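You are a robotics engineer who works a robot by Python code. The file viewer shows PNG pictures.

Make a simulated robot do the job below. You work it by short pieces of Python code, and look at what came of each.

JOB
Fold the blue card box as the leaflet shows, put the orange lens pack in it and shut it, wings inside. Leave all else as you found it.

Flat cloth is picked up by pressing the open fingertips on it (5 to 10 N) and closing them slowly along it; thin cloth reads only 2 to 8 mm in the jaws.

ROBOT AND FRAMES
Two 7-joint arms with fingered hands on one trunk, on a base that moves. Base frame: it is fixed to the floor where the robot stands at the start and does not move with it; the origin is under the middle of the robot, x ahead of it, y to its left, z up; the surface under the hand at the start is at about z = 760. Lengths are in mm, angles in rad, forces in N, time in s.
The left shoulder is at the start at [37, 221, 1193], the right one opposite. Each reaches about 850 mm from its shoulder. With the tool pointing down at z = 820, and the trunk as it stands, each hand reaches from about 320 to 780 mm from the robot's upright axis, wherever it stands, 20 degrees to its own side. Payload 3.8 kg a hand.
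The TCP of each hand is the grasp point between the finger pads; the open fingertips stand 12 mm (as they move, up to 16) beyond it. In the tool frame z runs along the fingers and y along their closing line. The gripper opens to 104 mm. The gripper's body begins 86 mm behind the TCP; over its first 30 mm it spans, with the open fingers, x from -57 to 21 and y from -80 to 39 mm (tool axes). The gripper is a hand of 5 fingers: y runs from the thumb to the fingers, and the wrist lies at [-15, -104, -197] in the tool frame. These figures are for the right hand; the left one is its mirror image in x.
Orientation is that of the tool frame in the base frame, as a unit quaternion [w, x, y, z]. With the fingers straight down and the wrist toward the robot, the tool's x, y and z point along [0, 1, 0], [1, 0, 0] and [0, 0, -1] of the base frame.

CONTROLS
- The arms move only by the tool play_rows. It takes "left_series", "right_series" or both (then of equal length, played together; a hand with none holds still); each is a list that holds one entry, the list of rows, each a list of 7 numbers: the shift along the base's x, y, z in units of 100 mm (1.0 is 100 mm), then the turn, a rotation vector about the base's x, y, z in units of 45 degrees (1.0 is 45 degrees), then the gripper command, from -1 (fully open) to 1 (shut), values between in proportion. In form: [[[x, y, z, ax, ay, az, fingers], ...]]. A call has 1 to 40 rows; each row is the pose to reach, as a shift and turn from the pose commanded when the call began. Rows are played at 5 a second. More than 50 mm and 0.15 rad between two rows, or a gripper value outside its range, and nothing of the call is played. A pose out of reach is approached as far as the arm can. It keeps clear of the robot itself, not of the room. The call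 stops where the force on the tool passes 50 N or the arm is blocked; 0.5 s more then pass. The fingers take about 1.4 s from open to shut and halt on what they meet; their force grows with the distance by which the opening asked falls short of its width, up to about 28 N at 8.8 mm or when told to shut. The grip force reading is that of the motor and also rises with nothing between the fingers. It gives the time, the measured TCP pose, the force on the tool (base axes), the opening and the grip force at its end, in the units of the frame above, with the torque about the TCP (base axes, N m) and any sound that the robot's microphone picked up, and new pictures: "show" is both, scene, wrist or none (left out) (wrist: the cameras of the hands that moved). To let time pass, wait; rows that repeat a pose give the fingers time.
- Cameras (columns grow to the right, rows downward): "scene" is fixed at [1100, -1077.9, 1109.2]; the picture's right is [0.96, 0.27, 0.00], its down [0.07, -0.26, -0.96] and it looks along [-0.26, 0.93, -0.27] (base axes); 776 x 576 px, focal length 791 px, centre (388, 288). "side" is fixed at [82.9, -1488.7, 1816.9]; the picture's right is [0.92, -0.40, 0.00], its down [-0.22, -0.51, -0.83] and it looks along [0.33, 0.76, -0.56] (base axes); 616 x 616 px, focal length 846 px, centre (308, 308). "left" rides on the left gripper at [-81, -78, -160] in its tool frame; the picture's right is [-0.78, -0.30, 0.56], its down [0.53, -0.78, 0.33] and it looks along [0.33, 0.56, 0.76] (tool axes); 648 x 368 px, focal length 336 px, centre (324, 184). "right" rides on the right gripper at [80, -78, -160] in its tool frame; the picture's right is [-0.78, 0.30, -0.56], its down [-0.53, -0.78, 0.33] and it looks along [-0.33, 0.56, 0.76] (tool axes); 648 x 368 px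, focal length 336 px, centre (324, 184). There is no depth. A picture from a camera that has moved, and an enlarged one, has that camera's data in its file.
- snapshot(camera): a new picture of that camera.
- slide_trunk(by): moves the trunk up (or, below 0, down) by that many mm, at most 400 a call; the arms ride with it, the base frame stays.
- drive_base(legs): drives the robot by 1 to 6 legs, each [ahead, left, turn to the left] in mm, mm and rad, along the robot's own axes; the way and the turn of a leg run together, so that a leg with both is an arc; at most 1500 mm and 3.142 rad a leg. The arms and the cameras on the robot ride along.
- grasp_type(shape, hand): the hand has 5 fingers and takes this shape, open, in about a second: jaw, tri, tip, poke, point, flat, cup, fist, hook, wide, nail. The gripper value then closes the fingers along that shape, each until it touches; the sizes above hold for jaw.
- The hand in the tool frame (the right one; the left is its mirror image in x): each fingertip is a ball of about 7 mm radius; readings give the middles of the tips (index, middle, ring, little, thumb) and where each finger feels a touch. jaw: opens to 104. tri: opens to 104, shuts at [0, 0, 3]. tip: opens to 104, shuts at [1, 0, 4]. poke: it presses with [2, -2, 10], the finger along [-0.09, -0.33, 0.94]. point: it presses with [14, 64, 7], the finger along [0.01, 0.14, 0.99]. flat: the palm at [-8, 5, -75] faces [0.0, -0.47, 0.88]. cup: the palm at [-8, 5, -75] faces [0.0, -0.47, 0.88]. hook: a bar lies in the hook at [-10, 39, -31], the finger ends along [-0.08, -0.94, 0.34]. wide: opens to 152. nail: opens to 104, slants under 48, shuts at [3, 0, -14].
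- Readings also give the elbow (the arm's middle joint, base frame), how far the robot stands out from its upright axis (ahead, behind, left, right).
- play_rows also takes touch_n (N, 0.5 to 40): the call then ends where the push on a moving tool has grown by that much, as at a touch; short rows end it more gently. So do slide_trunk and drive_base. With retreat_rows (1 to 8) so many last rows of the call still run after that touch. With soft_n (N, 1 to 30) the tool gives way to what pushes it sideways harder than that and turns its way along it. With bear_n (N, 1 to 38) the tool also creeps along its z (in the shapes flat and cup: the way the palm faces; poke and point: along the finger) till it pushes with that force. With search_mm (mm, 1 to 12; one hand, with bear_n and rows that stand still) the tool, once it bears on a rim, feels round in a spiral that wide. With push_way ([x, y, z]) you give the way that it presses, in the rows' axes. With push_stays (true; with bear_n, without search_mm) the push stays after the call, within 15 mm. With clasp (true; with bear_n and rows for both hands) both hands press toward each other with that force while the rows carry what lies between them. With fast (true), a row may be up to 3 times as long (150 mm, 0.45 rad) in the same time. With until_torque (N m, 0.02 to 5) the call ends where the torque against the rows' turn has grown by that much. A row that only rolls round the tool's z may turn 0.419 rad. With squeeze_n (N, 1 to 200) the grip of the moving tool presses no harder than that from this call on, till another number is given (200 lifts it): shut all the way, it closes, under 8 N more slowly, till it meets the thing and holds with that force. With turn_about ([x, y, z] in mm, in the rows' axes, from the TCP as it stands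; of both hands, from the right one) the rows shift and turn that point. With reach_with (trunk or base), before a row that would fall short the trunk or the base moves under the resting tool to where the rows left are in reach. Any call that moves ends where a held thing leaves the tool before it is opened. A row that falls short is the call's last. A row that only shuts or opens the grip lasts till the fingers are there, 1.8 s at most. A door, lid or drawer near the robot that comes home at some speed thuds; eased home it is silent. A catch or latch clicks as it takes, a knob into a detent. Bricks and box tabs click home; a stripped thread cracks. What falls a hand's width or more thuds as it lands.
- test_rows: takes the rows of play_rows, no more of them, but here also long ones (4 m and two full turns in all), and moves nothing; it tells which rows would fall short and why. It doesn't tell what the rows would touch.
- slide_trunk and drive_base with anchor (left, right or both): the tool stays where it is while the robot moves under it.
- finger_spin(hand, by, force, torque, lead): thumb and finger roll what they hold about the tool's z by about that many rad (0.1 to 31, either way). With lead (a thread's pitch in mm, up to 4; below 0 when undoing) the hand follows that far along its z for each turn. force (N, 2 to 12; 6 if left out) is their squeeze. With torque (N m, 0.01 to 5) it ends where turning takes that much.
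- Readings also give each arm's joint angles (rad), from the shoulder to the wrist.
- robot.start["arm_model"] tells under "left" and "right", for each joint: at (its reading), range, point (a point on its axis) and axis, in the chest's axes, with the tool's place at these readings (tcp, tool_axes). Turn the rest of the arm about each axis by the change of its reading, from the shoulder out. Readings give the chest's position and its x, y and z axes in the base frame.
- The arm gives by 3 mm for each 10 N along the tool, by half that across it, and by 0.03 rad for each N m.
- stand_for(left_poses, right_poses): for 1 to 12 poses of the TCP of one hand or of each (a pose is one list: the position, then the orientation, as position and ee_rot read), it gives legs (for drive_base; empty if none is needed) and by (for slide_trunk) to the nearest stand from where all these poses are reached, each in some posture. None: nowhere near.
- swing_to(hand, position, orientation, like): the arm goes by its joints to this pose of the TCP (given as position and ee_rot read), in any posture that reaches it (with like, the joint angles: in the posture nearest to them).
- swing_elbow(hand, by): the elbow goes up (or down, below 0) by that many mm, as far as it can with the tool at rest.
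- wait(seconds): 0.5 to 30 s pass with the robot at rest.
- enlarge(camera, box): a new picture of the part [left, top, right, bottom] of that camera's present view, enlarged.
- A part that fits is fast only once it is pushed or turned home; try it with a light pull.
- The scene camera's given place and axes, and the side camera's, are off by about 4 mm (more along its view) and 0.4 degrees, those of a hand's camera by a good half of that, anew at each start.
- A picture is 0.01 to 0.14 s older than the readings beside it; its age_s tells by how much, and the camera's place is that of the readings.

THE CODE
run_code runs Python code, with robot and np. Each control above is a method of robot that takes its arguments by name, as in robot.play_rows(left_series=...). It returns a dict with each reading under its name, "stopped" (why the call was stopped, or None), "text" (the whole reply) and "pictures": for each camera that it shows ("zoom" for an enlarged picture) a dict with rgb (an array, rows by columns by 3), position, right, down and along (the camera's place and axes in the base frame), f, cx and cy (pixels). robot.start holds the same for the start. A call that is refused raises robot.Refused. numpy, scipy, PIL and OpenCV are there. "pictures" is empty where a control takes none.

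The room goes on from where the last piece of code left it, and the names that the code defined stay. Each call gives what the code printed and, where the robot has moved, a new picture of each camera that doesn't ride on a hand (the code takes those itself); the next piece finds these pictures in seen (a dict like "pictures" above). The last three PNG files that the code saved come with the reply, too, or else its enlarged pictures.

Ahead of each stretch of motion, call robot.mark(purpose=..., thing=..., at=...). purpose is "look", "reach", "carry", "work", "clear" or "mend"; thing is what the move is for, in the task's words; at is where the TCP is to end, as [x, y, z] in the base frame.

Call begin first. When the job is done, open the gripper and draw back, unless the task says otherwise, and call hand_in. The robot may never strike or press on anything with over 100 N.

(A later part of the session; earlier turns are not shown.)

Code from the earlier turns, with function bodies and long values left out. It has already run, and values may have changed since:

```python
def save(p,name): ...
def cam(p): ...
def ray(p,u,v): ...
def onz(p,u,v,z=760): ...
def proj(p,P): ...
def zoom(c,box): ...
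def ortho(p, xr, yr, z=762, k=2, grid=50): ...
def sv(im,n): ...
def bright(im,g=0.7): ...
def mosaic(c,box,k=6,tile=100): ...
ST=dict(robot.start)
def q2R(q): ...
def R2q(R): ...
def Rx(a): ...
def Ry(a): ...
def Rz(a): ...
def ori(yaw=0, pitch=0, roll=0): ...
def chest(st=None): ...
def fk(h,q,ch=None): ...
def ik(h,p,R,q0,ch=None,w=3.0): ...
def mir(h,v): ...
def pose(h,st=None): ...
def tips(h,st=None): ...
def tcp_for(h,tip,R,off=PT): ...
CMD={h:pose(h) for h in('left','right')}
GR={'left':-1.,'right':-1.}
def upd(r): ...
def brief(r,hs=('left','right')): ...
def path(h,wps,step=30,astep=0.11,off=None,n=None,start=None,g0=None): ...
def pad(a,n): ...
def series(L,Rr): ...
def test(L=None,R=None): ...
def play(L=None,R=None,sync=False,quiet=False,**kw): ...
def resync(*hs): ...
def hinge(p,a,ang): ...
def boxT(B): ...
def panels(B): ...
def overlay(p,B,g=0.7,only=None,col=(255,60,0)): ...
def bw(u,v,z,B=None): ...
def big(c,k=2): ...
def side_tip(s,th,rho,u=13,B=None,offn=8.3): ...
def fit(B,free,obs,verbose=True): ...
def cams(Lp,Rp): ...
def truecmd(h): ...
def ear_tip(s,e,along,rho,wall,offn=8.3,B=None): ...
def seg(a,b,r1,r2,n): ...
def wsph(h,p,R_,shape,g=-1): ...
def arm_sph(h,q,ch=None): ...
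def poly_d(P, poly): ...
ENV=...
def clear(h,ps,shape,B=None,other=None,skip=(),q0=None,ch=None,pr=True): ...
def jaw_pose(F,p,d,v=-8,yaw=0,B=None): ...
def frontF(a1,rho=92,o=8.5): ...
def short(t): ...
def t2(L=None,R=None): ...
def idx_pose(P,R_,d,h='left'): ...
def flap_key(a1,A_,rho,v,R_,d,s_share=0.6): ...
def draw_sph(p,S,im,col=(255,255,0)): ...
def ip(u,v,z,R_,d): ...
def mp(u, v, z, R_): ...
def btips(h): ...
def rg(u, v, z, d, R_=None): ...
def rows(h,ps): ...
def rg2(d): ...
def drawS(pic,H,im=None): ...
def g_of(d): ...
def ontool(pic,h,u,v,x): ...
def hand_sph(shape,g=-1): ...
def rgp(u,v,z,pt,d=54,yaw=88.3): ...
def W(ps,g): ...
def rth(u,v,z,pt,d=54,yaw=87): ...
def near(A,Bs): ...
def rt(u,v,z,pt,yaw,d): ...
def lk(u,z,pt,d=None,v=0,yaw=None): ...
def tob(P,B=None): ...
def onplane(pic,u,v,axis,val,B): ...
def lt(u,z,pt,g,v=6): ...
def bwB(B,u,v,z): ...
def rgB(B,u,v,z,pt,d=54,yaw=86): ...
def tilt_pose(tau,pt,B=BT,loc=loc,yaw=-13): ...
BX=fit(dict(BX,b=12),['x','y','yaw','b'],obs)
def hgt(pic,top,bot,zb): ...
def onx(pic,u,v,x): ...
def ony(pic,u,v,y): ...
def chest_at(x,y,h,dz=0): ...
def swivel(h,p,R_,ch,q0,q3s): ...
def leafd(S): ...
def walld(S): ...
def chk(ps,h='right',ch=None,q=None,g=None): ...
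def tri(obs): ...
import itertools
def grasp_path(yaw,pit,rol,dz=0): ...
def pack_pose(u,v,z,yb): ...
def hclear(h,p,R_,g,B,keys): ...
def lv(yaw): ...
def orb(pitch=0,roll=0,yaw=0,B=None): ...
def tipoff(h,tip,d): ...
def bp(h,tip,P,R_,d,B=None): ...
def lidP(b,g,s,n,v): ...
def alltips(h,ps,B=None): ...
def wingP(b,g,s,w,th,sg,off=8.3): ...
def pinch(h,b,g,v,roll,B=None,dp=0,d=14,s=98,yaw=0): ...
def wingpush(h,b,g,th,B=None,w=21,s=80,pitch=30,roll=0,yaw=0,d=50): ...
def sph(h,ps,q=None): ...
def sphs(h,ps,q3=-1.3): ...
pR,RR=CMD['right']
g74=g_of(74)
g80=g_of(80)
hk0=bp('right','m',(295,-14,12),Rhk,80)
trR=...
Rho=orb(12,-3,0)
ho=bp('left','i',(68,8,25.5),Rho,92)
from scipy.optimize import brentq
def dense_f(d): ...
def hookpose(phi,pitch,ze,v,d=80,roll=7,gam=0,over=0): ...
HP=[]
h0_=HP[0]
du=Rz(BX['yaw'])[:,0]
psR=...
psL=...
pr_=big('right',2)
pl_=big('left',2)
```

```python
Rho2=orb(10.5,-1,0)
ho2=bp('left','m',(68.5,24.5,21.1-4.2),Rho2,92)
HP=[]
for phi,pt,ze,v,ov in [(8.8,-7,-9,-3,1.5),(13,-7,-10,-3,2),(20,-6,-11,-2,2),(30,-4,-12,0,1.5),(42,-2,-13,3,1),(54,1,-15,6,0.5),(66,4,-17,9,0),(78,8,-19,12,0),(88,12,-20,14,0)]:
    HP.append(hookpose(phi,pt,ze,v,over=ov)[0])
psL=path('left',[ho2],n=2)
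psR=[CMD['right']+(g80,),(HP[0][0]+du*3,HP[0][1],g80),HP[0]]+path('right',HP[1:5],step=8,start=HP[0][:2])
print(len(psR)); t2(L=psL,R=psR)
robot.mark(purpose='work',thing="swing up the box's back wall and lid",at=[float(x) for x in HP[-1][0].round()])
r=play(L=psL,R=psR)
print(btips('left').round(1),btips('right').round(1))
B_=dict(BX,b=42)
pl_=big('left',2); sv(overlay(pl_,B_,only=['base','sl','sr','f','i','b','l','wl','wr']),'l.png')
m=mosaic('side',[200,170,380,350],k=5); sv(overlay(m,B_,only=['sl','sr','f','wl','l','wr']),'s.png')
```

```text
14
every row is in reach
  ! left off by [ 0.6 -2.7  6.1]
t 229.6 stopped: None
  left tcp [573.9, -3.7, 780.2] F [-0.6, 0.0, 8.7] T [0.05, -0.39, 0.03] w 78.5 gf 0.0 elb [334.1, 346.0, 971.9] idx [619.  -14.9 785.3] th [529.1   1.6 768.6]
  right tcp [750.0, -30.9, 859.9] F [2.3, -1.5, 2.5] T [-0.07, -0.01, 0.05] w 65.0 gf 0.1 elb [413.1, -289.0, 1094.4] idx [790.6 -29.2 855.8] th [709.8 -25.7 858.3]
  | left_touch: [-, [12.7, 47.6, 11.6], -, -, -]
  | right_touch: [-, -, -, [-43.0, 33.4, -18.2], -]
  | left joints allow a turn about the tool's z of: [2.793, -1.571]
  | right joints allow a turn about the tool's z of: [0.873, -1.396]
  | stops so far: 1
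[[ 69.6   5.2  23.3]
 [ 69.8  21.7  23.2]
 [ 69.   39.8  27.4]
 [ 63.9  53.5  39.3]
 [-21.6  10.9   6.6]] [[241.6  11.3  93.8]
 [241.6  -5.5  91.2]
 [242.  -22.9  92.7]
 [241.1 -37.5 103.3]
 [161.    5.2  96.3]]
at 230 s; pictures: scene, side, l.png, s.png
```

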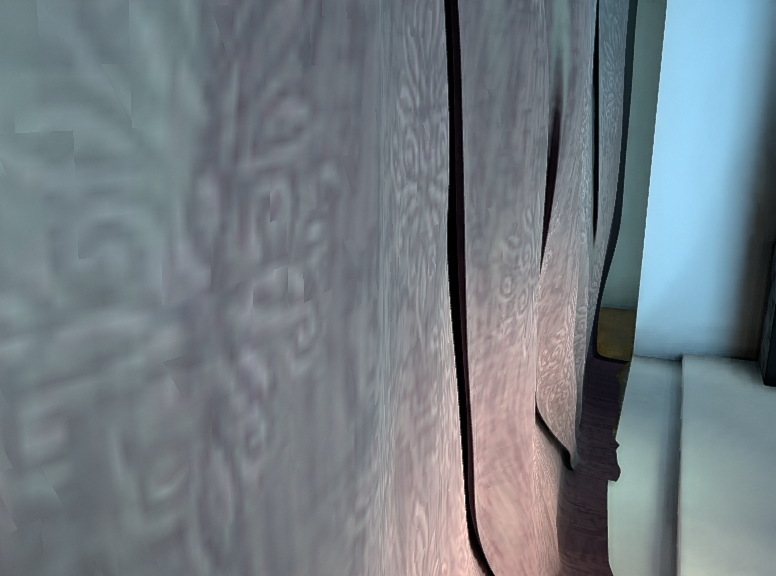

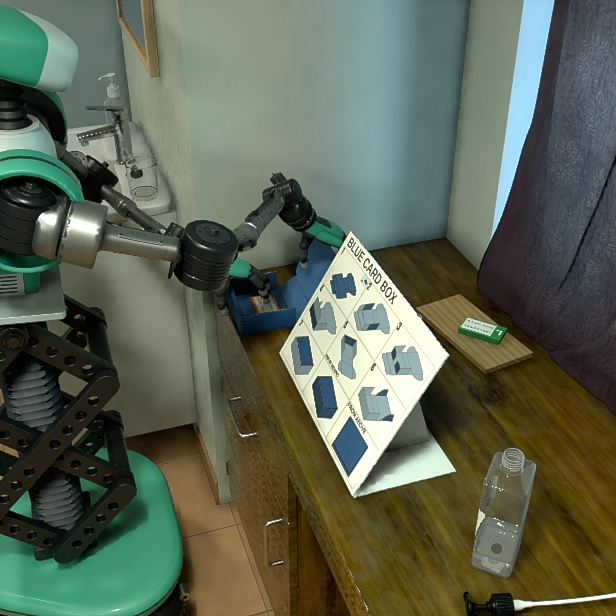

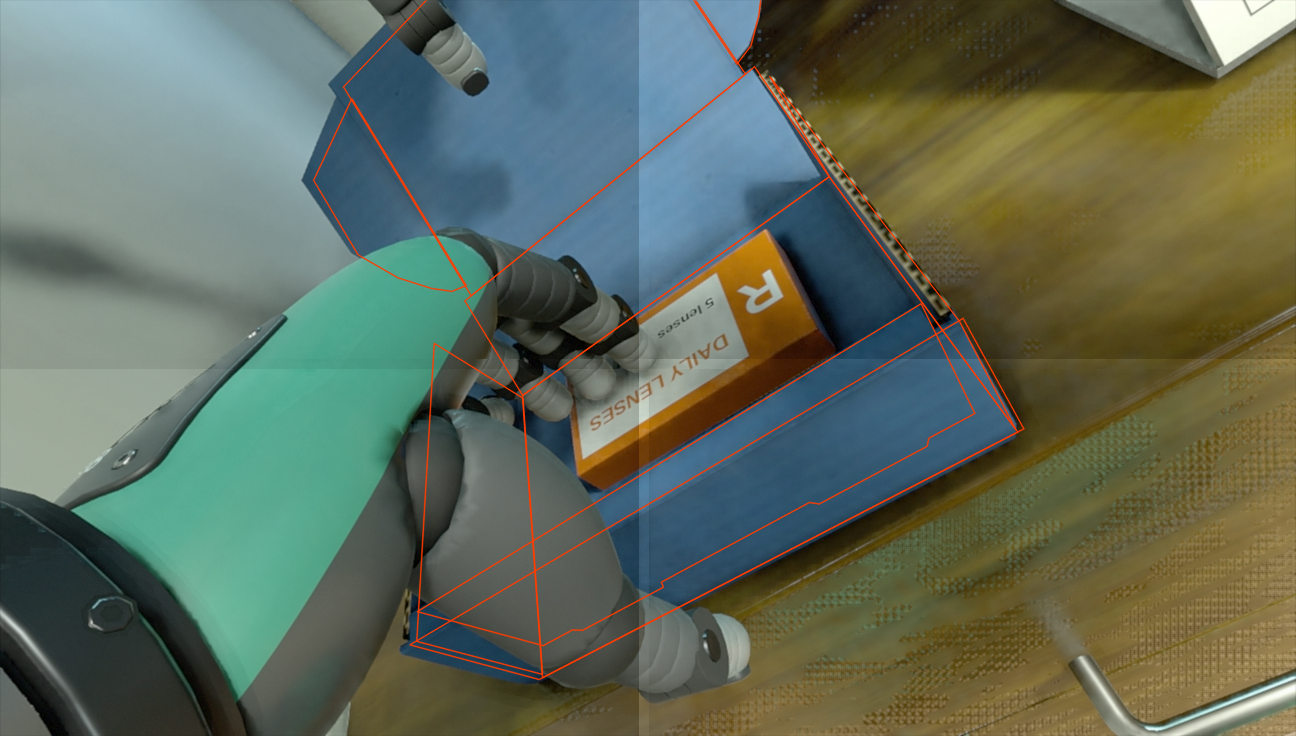

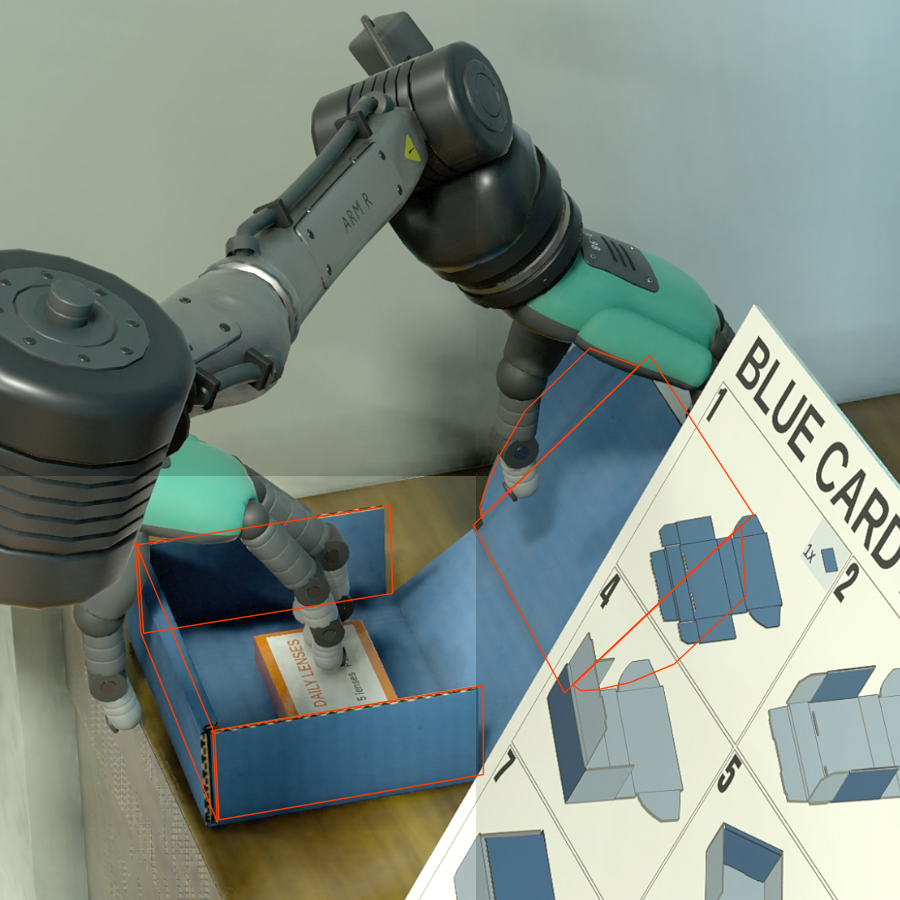

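```python
print(np.array(ST['right_fingertips']))
_df=dense_f
def dense_f(d):
    t=np.array(ST['right_fingertips'][3],float)
    return np.r_[_df(d),np.array(seg(t+[0,9,-12.5],t,8.0,7.3,10)+seg(t+[0,11,-32],t+[0,9,-12.5],9,8,10))]
HP2=[]
for phi,pt,ze,v in [(54,1,-17,6),(66,4,-19,9),(78,8,-20,12),(88,12,-21,14)]:
    ps,y=hookpose(phi,pt,ze,v); HP2.append(ps); print(phi,round(y,1),tob(ps[0]))
psR=path('right',HP2,step=9)
SLn=sph('left',CMD['left']+(GR['left'],))[0]
_=clear('right',psR,'jaw',None,other=SLn); t2(R=psR)
r=play(R=psR)
print(btips('left').round(1),btips('right').round(1))
B_=dict(BX,b=88)
pl_=big('left',2); sv(overlay(pl_,B_,only=['base','sl','sr','f','i','b','l','wl','wr']),'l.png')
m=mosaic('side',[200,150,380,350],k=5); sv(overlay(m,B_,only=['sl','sr','f','wl','l','wr','b']),'s.png')
```

```text
[[  6.1  40.2   3.6]
 [-10.9  40.2   4.2]
 [-28.   40.6   0.5]
 [-41.2  39.4 -11.7]
 [  0.1 -40.5   2.9]]
54 35.9 [179.6   8.1 113.6]
66 36.2 [151.1  11.3 126.7]
78 35.1 [121.7  14.4 133.9]
88 34.1 [ 96.6  16.6 134.4]
right {'other': (20, 12)} q [1.27, 0.41, -1.54, 1.83, 0.34, -1.35, 1.58] elb [ 393.5 -339.1 1085.8]
every row is in reach
t 232.8 stopped: None
  left tcp [573.9, -3.6, 780.3] F [-1.7, 1.1, 8.5] T [0.04, -0.42, 0.05] w 78.4 gf 0.0 elb [334.1, 346.0, 971.9] idx [619.  -14.8 785.4] th [529.1   1.7 768.7]
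  right tcp [646.9, -5.7, 897.1] F [0.9, 0.2, 1.1] T [-0.04, -0.02, 0.03] w 65.0 gf 0.0 elb [396.8, -338.2, 1088.2] idx [687.3  -4.1 902.7] th [608.2  -0.5 885.9]
  | left_touch: [-, [13.3, 47.4, 12.3], -, -, -]
  | right_touch: [-, -, -, [-44.9, 32.3, -24.3], -]
  | right joints allow a turn about the tool's z of: [1.92, -1.047]
  | stops so far: 1
[[ 69.6   5.3  23.4]
 [ 69.8  21.8  23.3]
 [ 69.   39.9  27.5]
 [ 63.9  53.6  39.4]
 [-21.6  11.    6.7]] [[136.1  24.  140.7]
 [136.6   7.2 138.1]
 [136.7 -10.2 139.7]
 [135.2 -26.8 151.3]
 [ 57.2  18.2 123.9]]
at 233 s; pictures: scene, side, l.png, s.png
```

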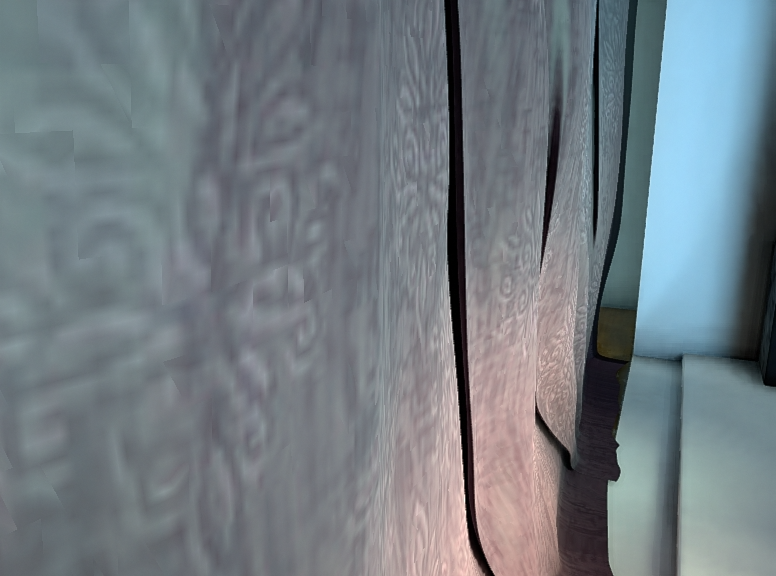

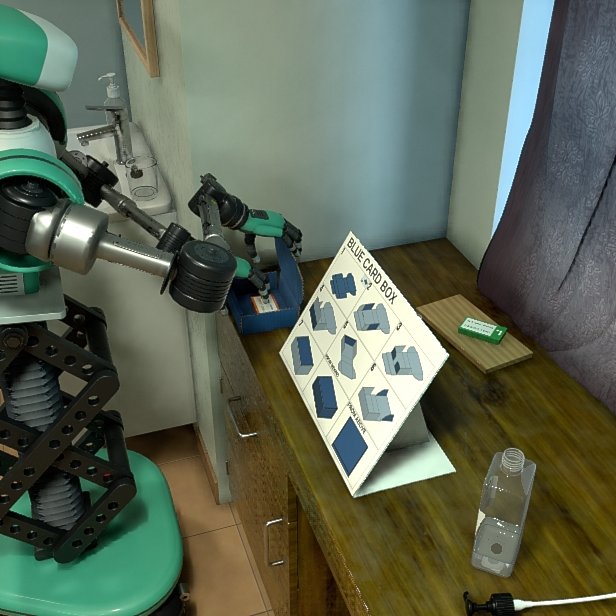

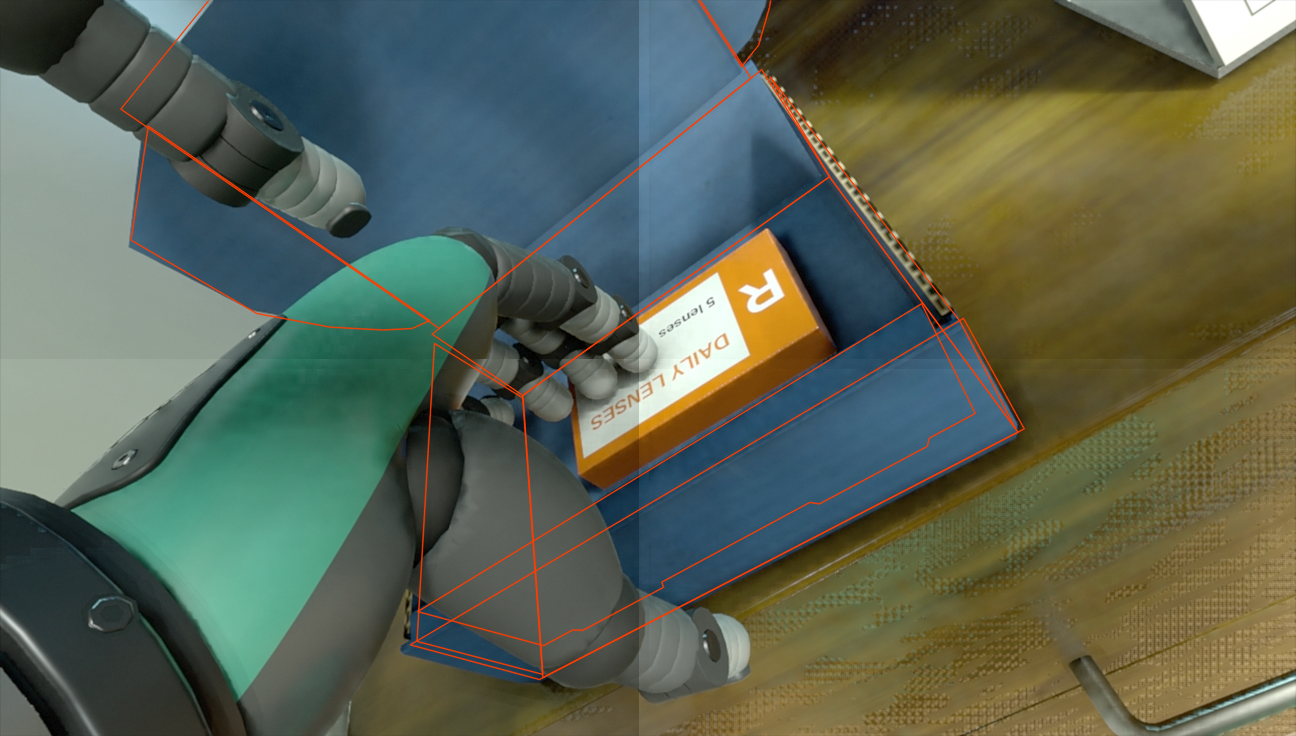

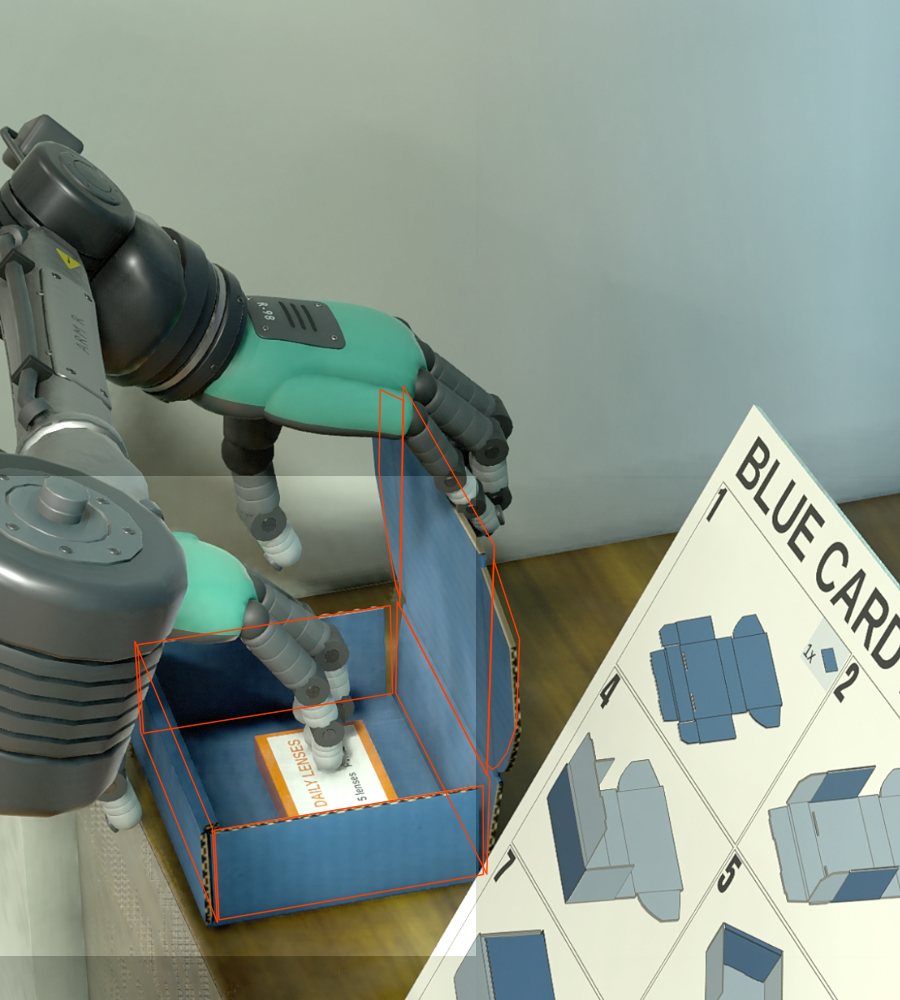

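```python
SLn=np.r_[wsph('left',*pose('left'),'jaw',GR['left']),arm_sph('left',np.array(ST['left_joint angles']))]
print(len(SLn),near(sph('right',CMD['right']+(g80,))[0],SLn))
for P,pt in [((96,16,134),12),((82,16,136),12),((82,16,136),6),((80,16,122),8),((80,16,122),15),((90,16,126),8),((90,16,126),14),((96,16,128),10)]:
    ps=bp('right','c',P,orb(pt,7,0),14); S,e,q=sph('right',ps)
    L=np.hypot(P[0]-120,P[2]); g=np.degrees(np.arccos(np.clip((L*L-49**2-94**2)/(2*49*94),-1,1))); b=np.degrees(np.arctan2(P[2],P[0]-120)-np.arctan2(94*np.sin(np.radians(g)),49+94*np.cos(np.radians(g))))
    n=near(S,SLn); print(P,pt,n,tob(S[n[1],:3]),tob(SLn[n[2],:3]),'b,g',round(b),round(g))
```

```text
83 (17, 65, 11)
(96, 16, 134) 12 (41, 62, 11) [ 70.9  13.3 151. ] [ 24.6   9.8 104.2] b,g 75 38
(82, 16, 136) 12 (34, 64, 11) [ 63.   14.2 147. ] [ 24.6   9.8 104.2] b,g 93 19
(82, 16, 136) 6 (36, 64, 11) [ 64.2  14.2 148.9] [ 24.6   9.8 104.2] b,g 93 19
(80, 16, 122) 8 (24, 62, 11) [ 56.2  13.3 140.7] [ 24.6   9.8 104.2] b,g 71 55
(80, 16, 122) 15 (20, 62, 11) [ 54.1  13.3 137.7] [ 24.6   9.8 104.2] b,g 71 55
(90, 16, 126) 8 (34, 62, 11) [ 66.2  13.3 144.7] [ 24.6   9.8 104.2] b,g 68 53
(90, 16, 126) 14 (31, 62, 11) [ 64.3  13.3 142.1] [ 24.6   9.8 104.2] b,g 68 53
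(96, 16, 128) 10 (38, 62, 11) [ 71.5  13.3 145.9] [ 24.6   9.8 104.2] b,g 66 52
at 233 s; pictures: none, as the robot has not moved
```

```python
pn=bp('right','c',(84,16,136.5),orb(13,7,0),14)
psR=path('right',[pn],n=8)+[pn]
robot.mark(purpose='work',thing="pinch the lid's top edge and break the lid crease",at=[float(x) for x in pn[0].round()])
r=play(R=psR,squeeze_n=200)
print(btips('left').round(1),btips('right').round(1))
B_=dict(BX,b=90,l=22)
pl_=big('left',2); sv(overlay(pl_,B_,only=['base','sl','sr','f','i','b','l','wl','wr']),'l.png')
m=mosaic('side',[200,150,380,350],k=5); sv(overlay(m,B_,only=['sl','sr','f','wl','l','wr','b']),'s.png')
pr_=big('right',2); sv(overlay(pr_,B_,only=['sl','b','l','wl','wr']),'r.png')
```

```text
t 235.3 stopped: None
  left tcp [574.3, -4.7, 779.9] F [-2.0, 0.3, 9.1] T [0.05, -0.41, 0.06] w 78.1 gf 0.0 elb [334.1, 346.0, 971.9] idx [619.4 -16.1 785. ] th [529.5   0.8 768.4]
  right tcp [634.3, -7.3, 901.3] F [2.9, -2.3, 0.1] T [0.01, -0.06, 0.04] w 11.9 gf 27.9 elb [392.2, -343.2, 1086.8] idx [646.2  -1.9 901.6] th [633.4  -5.  903.2]
  | left_touch: [-, [11.8, 45.8, 12.3], -, -, -]
  | right_touch: [[7.2, 7.0, 3.4], [-10.5, 7.6, 2.8], [-27.2, 6.9, 0.6], -, [2.6, 4.5, -2.2]]
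  | right joints allow a turn about the tool's z of: [1.745, -1.222]
  | stops so far: 1
[[ 70.1   4.   23. ]
 [ 68.4  21.   22.7]
 [ 69.7  38.6  27. ]
 [ 64.7  52.4  38.9]
 [-21.1  10.2   6.4]] [[ 95.   21.3 139.6]
 [ 95.8   3.  139.2]
 [ 96.  -12.2 138.7]
 [116.1 -29.5 153.8]
 [ 82.7  16.7 141.2]]
at 235 s; pictures: scene, side, l.png, s.png, r.png
```

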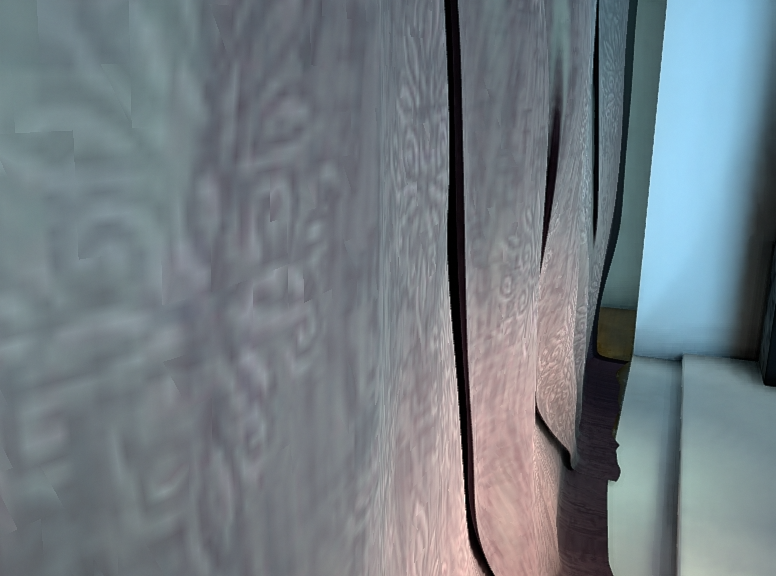

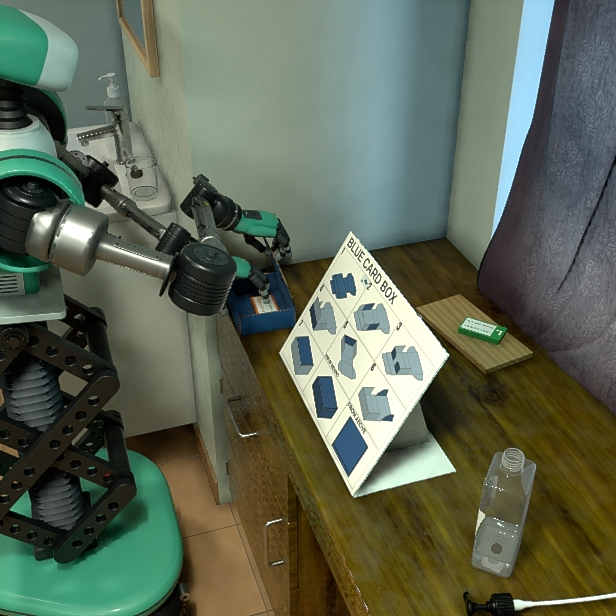

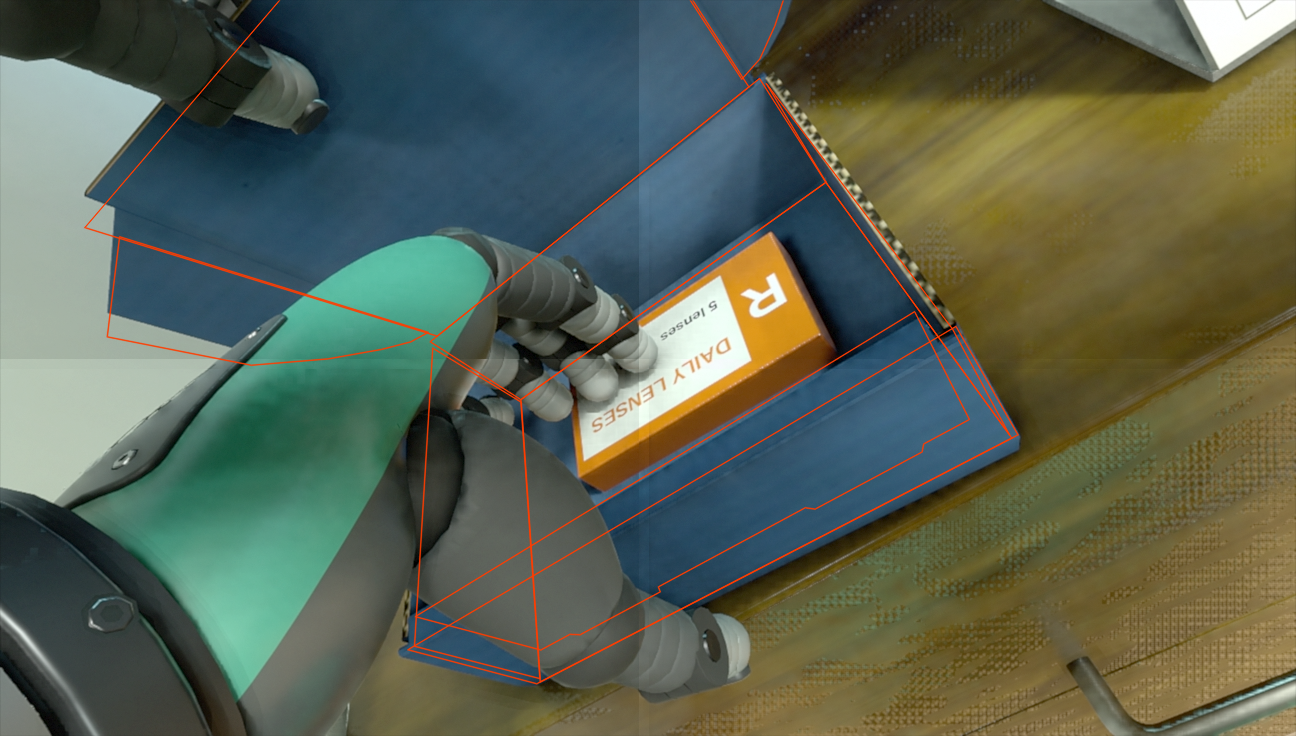

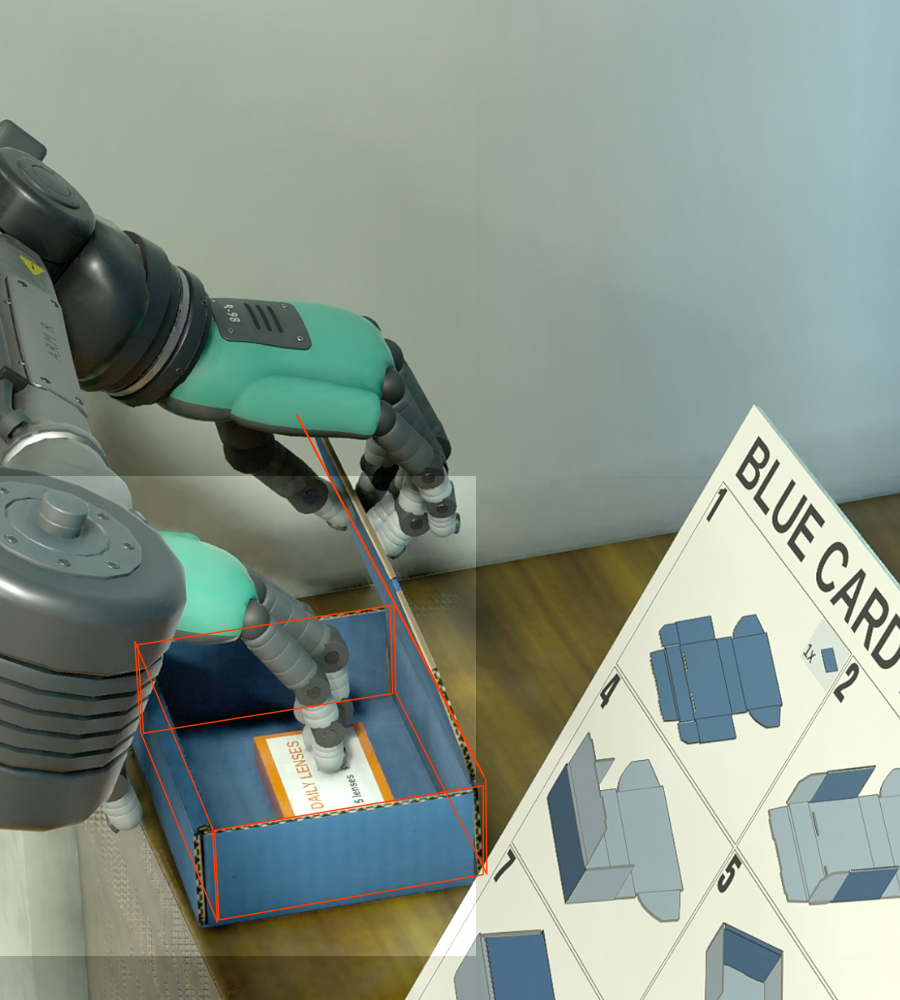

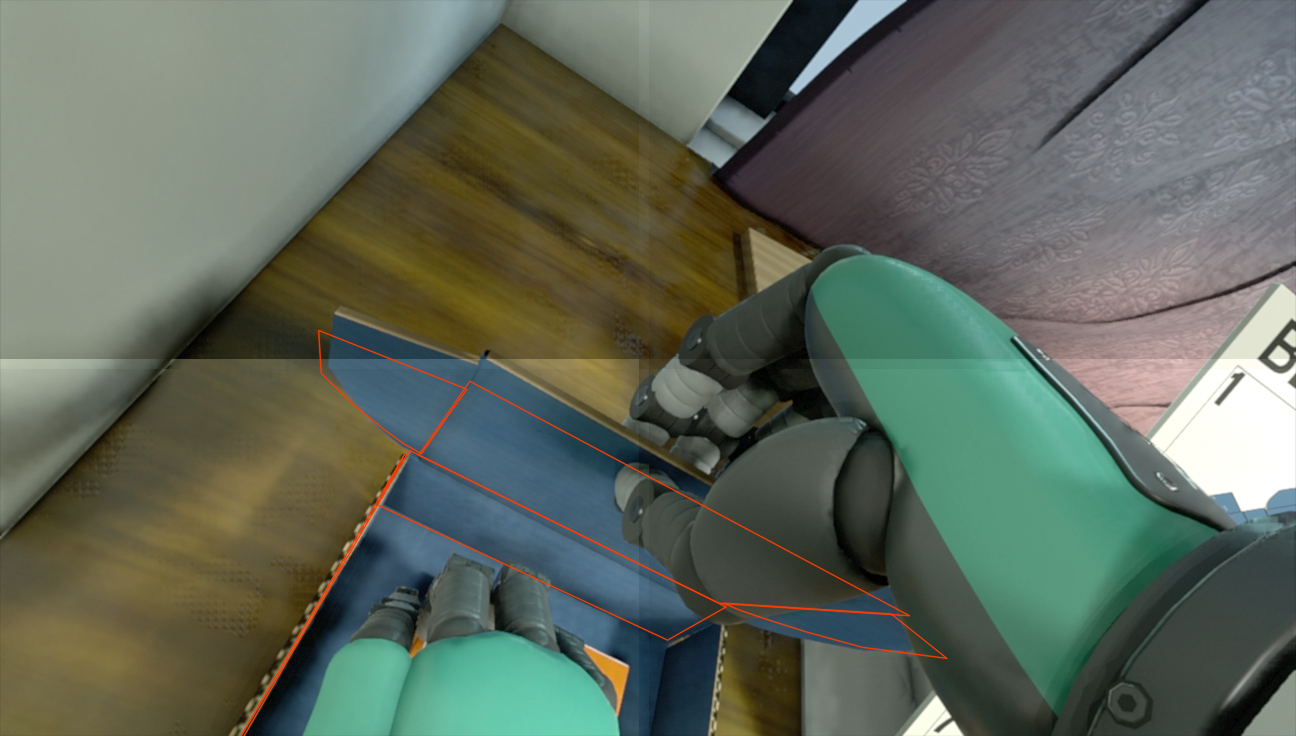

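```python
B_=dict(BX,b=90,l=18)
obs=[(pl_,'l',1,86,193),(pl_,'wl',5,108,314),(pl_,'sr',3,953,324),(pl_,'sr',2,768,75),(pr_,'l',1,485,356),(pr_,'wl',5,336,312),(m,'sr',3,208,832),(m,'sr',2,475,792)]
B1=fit(B_,['x','y','yaw','b','l'],obs)
BX.update(B1); iT=np.linalg.inv(boxT(BX))
pn,Rn=pose('right'); print(tob(pn),np.array(ST['right_fingertips']))
PINC=np.array([0,5.0,1.5])   # pinch centre in tool frame
def lidfrom(P,s):
    L=np.hypot(P[0]-120,P[2]); g=np.degrees(np.arccos(np.clip((L*L-49**2-s**2)/(2*49*s),-1,1))); b=np.degrees(np.arctan2(P[2],P[0]-120)-np.arctan2(s*np.sin(np.radians(g)),49+s*np.cos(np.radians(g)))); return round(b,1),round(g,1)
Pc=tob(pn+Rn@PINC); hP=lidP(BX['b'],BX['l'],0,0,0); sP=np.hypot(Pc[0]-hP[0],Pc[2]-hP[2]); print(Pc,sP)
def rpin(b,g,pitch,B=None,v=None,roll=7):
    R_=orb(pitch,roll,0,B); return (bwB(B or BX,*lidP(b,g,sP,0,Pc[1] if v is None else v))-R_@PINC,R_,1.0)
st=rpin(62,56,18); SR=sph('right',st)[0]; print(tob(st[0]))
g92=g_of(92)
wl=[bp('left','m',(68,23,32),orb(11,-1,0),92),bp('left','m',(42,32,56),orb(16,-2,0),92),bp('left','m',(12,50,68),orb(22,-2,0),92),bp('left','m',(-25,85,72),orb(30,0,0),70)]
psL=path('left',wl,step=14)
for p in psL: 
    S=sph('left',p)[0]; print(tob(p[0]),near(S,SR),hclear('left',*p,BX,['i','s','f','sl']),round(walld(S)))
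```

```text
{'x': 548.3, 'y': -12.1, 'yaw': -7.5, 'b': 91.9, 'l': 15.1} res [-0.3, 1.3, -0.1, 0.2, 1.1, 1.9, 1.4, 2.0, 1.3, -0.1, 0.6, -0.1, 0.8, -0.5, 1.9, -1.7]
[ 84.6  16.  139.3] [[  6.5  10.9   3.1]
 [-11.7  11.6   1.4]
 [-26.9  11.8   0.1]
 [-42.8  34.9 -12. ]
 [  2.4  -0.7  -1.8]]
[ 89.8  16.2 139. ] 94.4563755720874
[ 93.4  16.  126.5]
[22.5 12.1 25. ] (23, 4, 3) {'i': 20.4, 's': 22.5, 'f': 13.6, 'sl': 12.7} 95
[17.4 13.2 34.5] (25, 4, 3) {'i': 25.2, 's': 26.0, 'f': 18.4, 'sl': 13.7} 101
[ 6.3 17.1 42.5] (30, 21, 62) {'i': 35.2, 's': 33.9, 'f': 29.0, 'sl': 15.9} 98
[-4.8 21.8 47.6] (36, 22, 62) {'i': 25.5, 's': 25.5, 'f': 32.5, 'sl': 18.6} 93
[-15.7  27.5  51. ] (41, 22, 62) {'i': 16.5, 's': 16.5, 'f': 23.4, 'sl': 19.5} 87
[-26.5  34.4  53.4] (50, 22, 62) {'i': 10.4, 's': 10.4, 'f': 16.2, 'sl': 17.8} 80
[-35.5  42.5  54.9] (60, 22, 61) {'i': 9.5, 's': 9.5, 'f': 12.6, 'sl': 16.9} 73
[-43.5  51.8  56.2] (70, 22, 61) {'i': 14.1, 's': 13.4, 'f': 13.4, 'sl': 18.8} 65
[-50.8  62.3  57.2] (81, 22, 58) {'i': 21.7, 's': 18.7, 'f': 18.7, 'sl': 20.7} 55
[-57.1  74.   57.5] (92, 22, 58) {'i': 29.4, 's': 25.2, 'f': 25.2, 'sl': 27.9} 45
at 235 s; pictures: none, as the robot has not moved
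```

```python
cfg=[(62,56,18),(58,70,30),(53,88,42),(48,103,50)]
pre=[rpin(*c) for c in cfg]
back=[rpin(46,80,36),rpin(40,52,14)]
preR=path('right',pre[1:]+back,step=10,start=pre[0][:2],g0=1.0)
SRs=clear('right',preR,'jaw',None)
for c,p in zip(cfg,pre): print(c,tob(p[0]),hclear('right',*p,BX,['i','s','f','sl','sr']))
SRall=np.concatenate(SRs[::2])
best=[]
for u,v,z,pt,yw in itertools.product([-130,-100,-70,-40,0,40],[90,110,130,150,170],[40,75,130,190],[10,25,42],[0,-20]):
    p=bp('left','c',(u,v,z),orb(pt,0,yw),50); H=wsph('left',*p[:2],'jaw',p[2])
    if walld(H)<28 or near(H,SRall)[0]<30: continue
    if (poly_d(H[:,:3],ENV['desk'])-H[:,3]).min()<20: continue
    S,e,q=sph('left',p)
    if e>1 or q[3]>2.45 or walld(S)<28 or near(S,SRall)[0]<30: continue
    best.append((round(np.linalg.norm(np.array([u,v,z])-[-50,62,57])+np.linalg.norm(np.array([u,v,z])-[130,92,130])),u,v,z,pt,yw,near(S,SRall)[0],round(walld(S)),q[3].round(2)))
for b in sorted(best)[:14]: print(b)
```

```text
right {} q [1.3, 0.37, -1.56, 1.65, 0.34, -1.22, 1.56] elb [ 400.5 -327.3 1092.6]
(62, 56, 18) [ 93.4  16.  126.5] {'i': 95.9, 's': 95.9, 'f': 101.4, 'sl': 87.0, 'sr': 92.8}
(58, 70, 30) [ 82.7  16.  114.8] {'i': 74.5, 's': 74.5, 'f': 80.0, 'sl': 78.1, 'sr': 83.2}
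(53, 88, 42) [71.4 16.  96.3] {'i': 47.8, 's': 47.8, 'f': 52.7, 'sl': 65.5, 'sr': 68.4}
(48, 103, 50) [65.8 16.  79.3] {'i': 25.1, 's': 25.1, 'f': 28.5, 'sl': 56.4, 'sr': 56.0}
(392, -130, 150, 75, 42, 0, 31, 56, np.float64(2.4))
(401, -130, 150, 40, 42, -20, 36, 54, np.float64(2.3))
(401, -130, 150, 40, 42, 0, 43, 56, np.float64(2.28))
(413, -130, 170, 75, 42, -20, 38, 53, np.float64(2.42))
(413, -130, 170, 75, 42, 0, 51, 54, np.float64(2.41))
(421, -130, 170, 40, 42, -20, 51, 53, np.float64(2.29))
(421, -130, 170, 40, 42, 0, 60, 54, np.float64(2.28))
at 235 s; pictures: none, as the robot has not moved
```

```python
wait_L=bp('left','c',(-130,152,52),orb(42,0,0),50)
wl=[bp('left','m',(68,23,32),orb(11,-1,0),92),bp('left','m',(44,32,57),orb(16,-2,0),92),bp('left','m',(12,50,71),orb(22,-2,0),92),bp('left','m',(-35,85,76),orb(30,0,0),70),wait_L]
pL0=CMD['left']+(GR['left'],)
psL=[pL0]*3+path('left',wl,step=17)
psR=path('right',[pre[0]],n=3); psR=psR+[psR[-1]]*6+path('right',pre[1:],step=7,astep=0.075,start=pre[0][:2],g0=1.0)
print(len(psL),len(psR))
SRs=clear('right',pad(psR,max(len(psL),len(psR))),'jaw',None)
n=len(SRs); 
_=clear('left',pad(psL,n),'jaw',dict(BX,b=62,l=56),other=SRs)
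t2(L=psL,R=psR)
```

```text
17 18
right {} q [1.08, 0.32, -1.93, 1.73, -0.64, -1.57, 2.03] elb [ 368.7 -312.5 1024.8]
left {'wallside': (31, 12), 'wallfront': (31, 12), 'desk': (1, 0), 'b_base': (8, 2), 'b_sl': (9, 2), 'b_el': (15, 2), 'b_er': (30, 3), 'b_f': (13, 2), 'b_s': (12, 7), 'b_i': (12, 7), 'other': (22, 3)} q [0.19, 1.23, -1.52, 2.32, -1.29, -1.37, 2.01] elb [ 227.9  478.1 1066.5]
every row is in reach
at 235 s; pictures: scene, side
```

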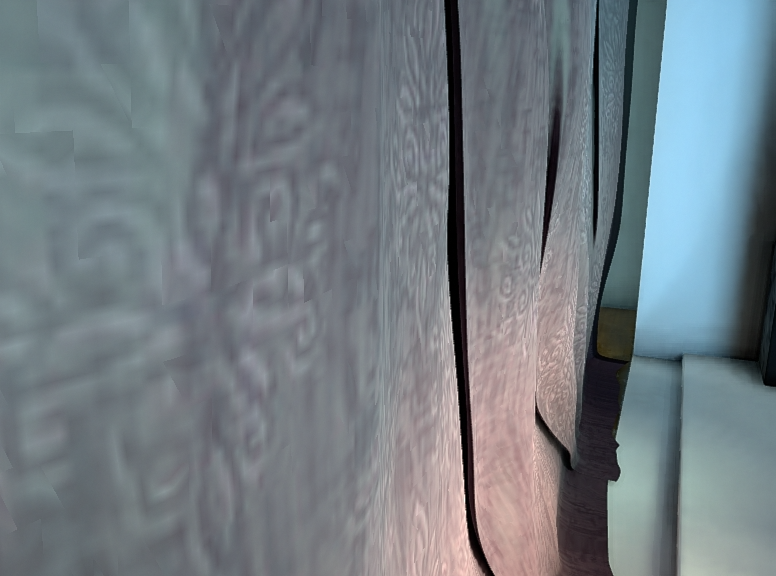

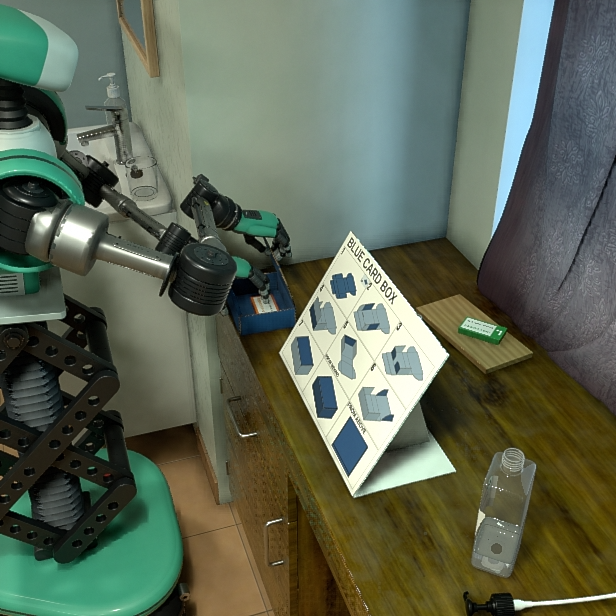

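```python
pre[0]=rpin(62,56,14)
psR=path('right',[pre[0]],n=3)
SRs=clear('right',psR,'jaw',None); _=clear('left',psL,'jaw',None,other=SRs)
robot.mark(purpose='clear',thing='left hand out of the box, right hand keeps the lid pressed',at=[float(x) for x in wait_L[0].round()])
r=play(L=psL,R=psR,squeeze_n=12)
print(np.array(ST['right_fingertips']))
B_=dict(BX,b=62,l=56)
m=mosaic('side',[200,150,380,350],k=5); sv(overlay(m,B_,only=['sl','sr','f','wl','l','wr','b']),'s.png')
pr_=big('right',2); sv(overlay(pr_,B_,only=['sl','sr','b','l','wl','wr']),'r.png')
pl_=big('left',2); sv(overlay(pl_,B_,only=['base','sl','sr','f','b','l','wl','wr']),'l.png')
```

```text
right {} q [1.25, 0.42, -1.57, 1.85, 0.27, -1.36, 1.62] elb [ 390.2 -339.8 1080.9]
left {'wallside': (31, 12), 'wallfront': (31, 12), 'desk': (1, 0), 'other': (28, 3)} q [0.19, 1.23, -1.52, 2.32, -1.29, -1.37, 2.01] elb [ 227.9  478.1 1066.5]
t 239.1 stopped: None
  left tcp [437.6, 154.4, 816.5] F [0.2, -0.7, 0.2] T [0.02, -0.01, -0.04] w 37.4 gf 0.0 elb [225.4, 478.0, 1063.9] idx [457.9 145.8 830.2] th [421.8 157.  797. ]
  right tcp [642.8, -8.1, 888.5] F [0.2, 0.6, 1.7] T [-0.05, -0.05, 0.04] w 11.1 gf 12.3 elb [394.5, -339.1, 1084.1] idx [655.3  -2.8 888.2] th [639.3  -5.9 887.8]
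  | right_touch: [[6.3, 6.4, 4.9], [-11.4, 5.8, 4.0], [-27.3, 6.2, 2.6], -, [2.0, 2.7, -0.6]]
  | left joints allow a turn about the tool's z of: [1.396, -2.793]
  | right joints allow a turn about the tool's z of: [1.745, -1.222]
  | stops so far: 1
[[  6.4  11.3   4. ]
 [-11.3  12.    3.2]
 [-28.2  12.2   1.7]
 [-42.3  38.2 -12.4]
 [  1.7  -3.8   0. ]]
at 239 s; pictures: scene, side, s.png, r.png, l.png
```

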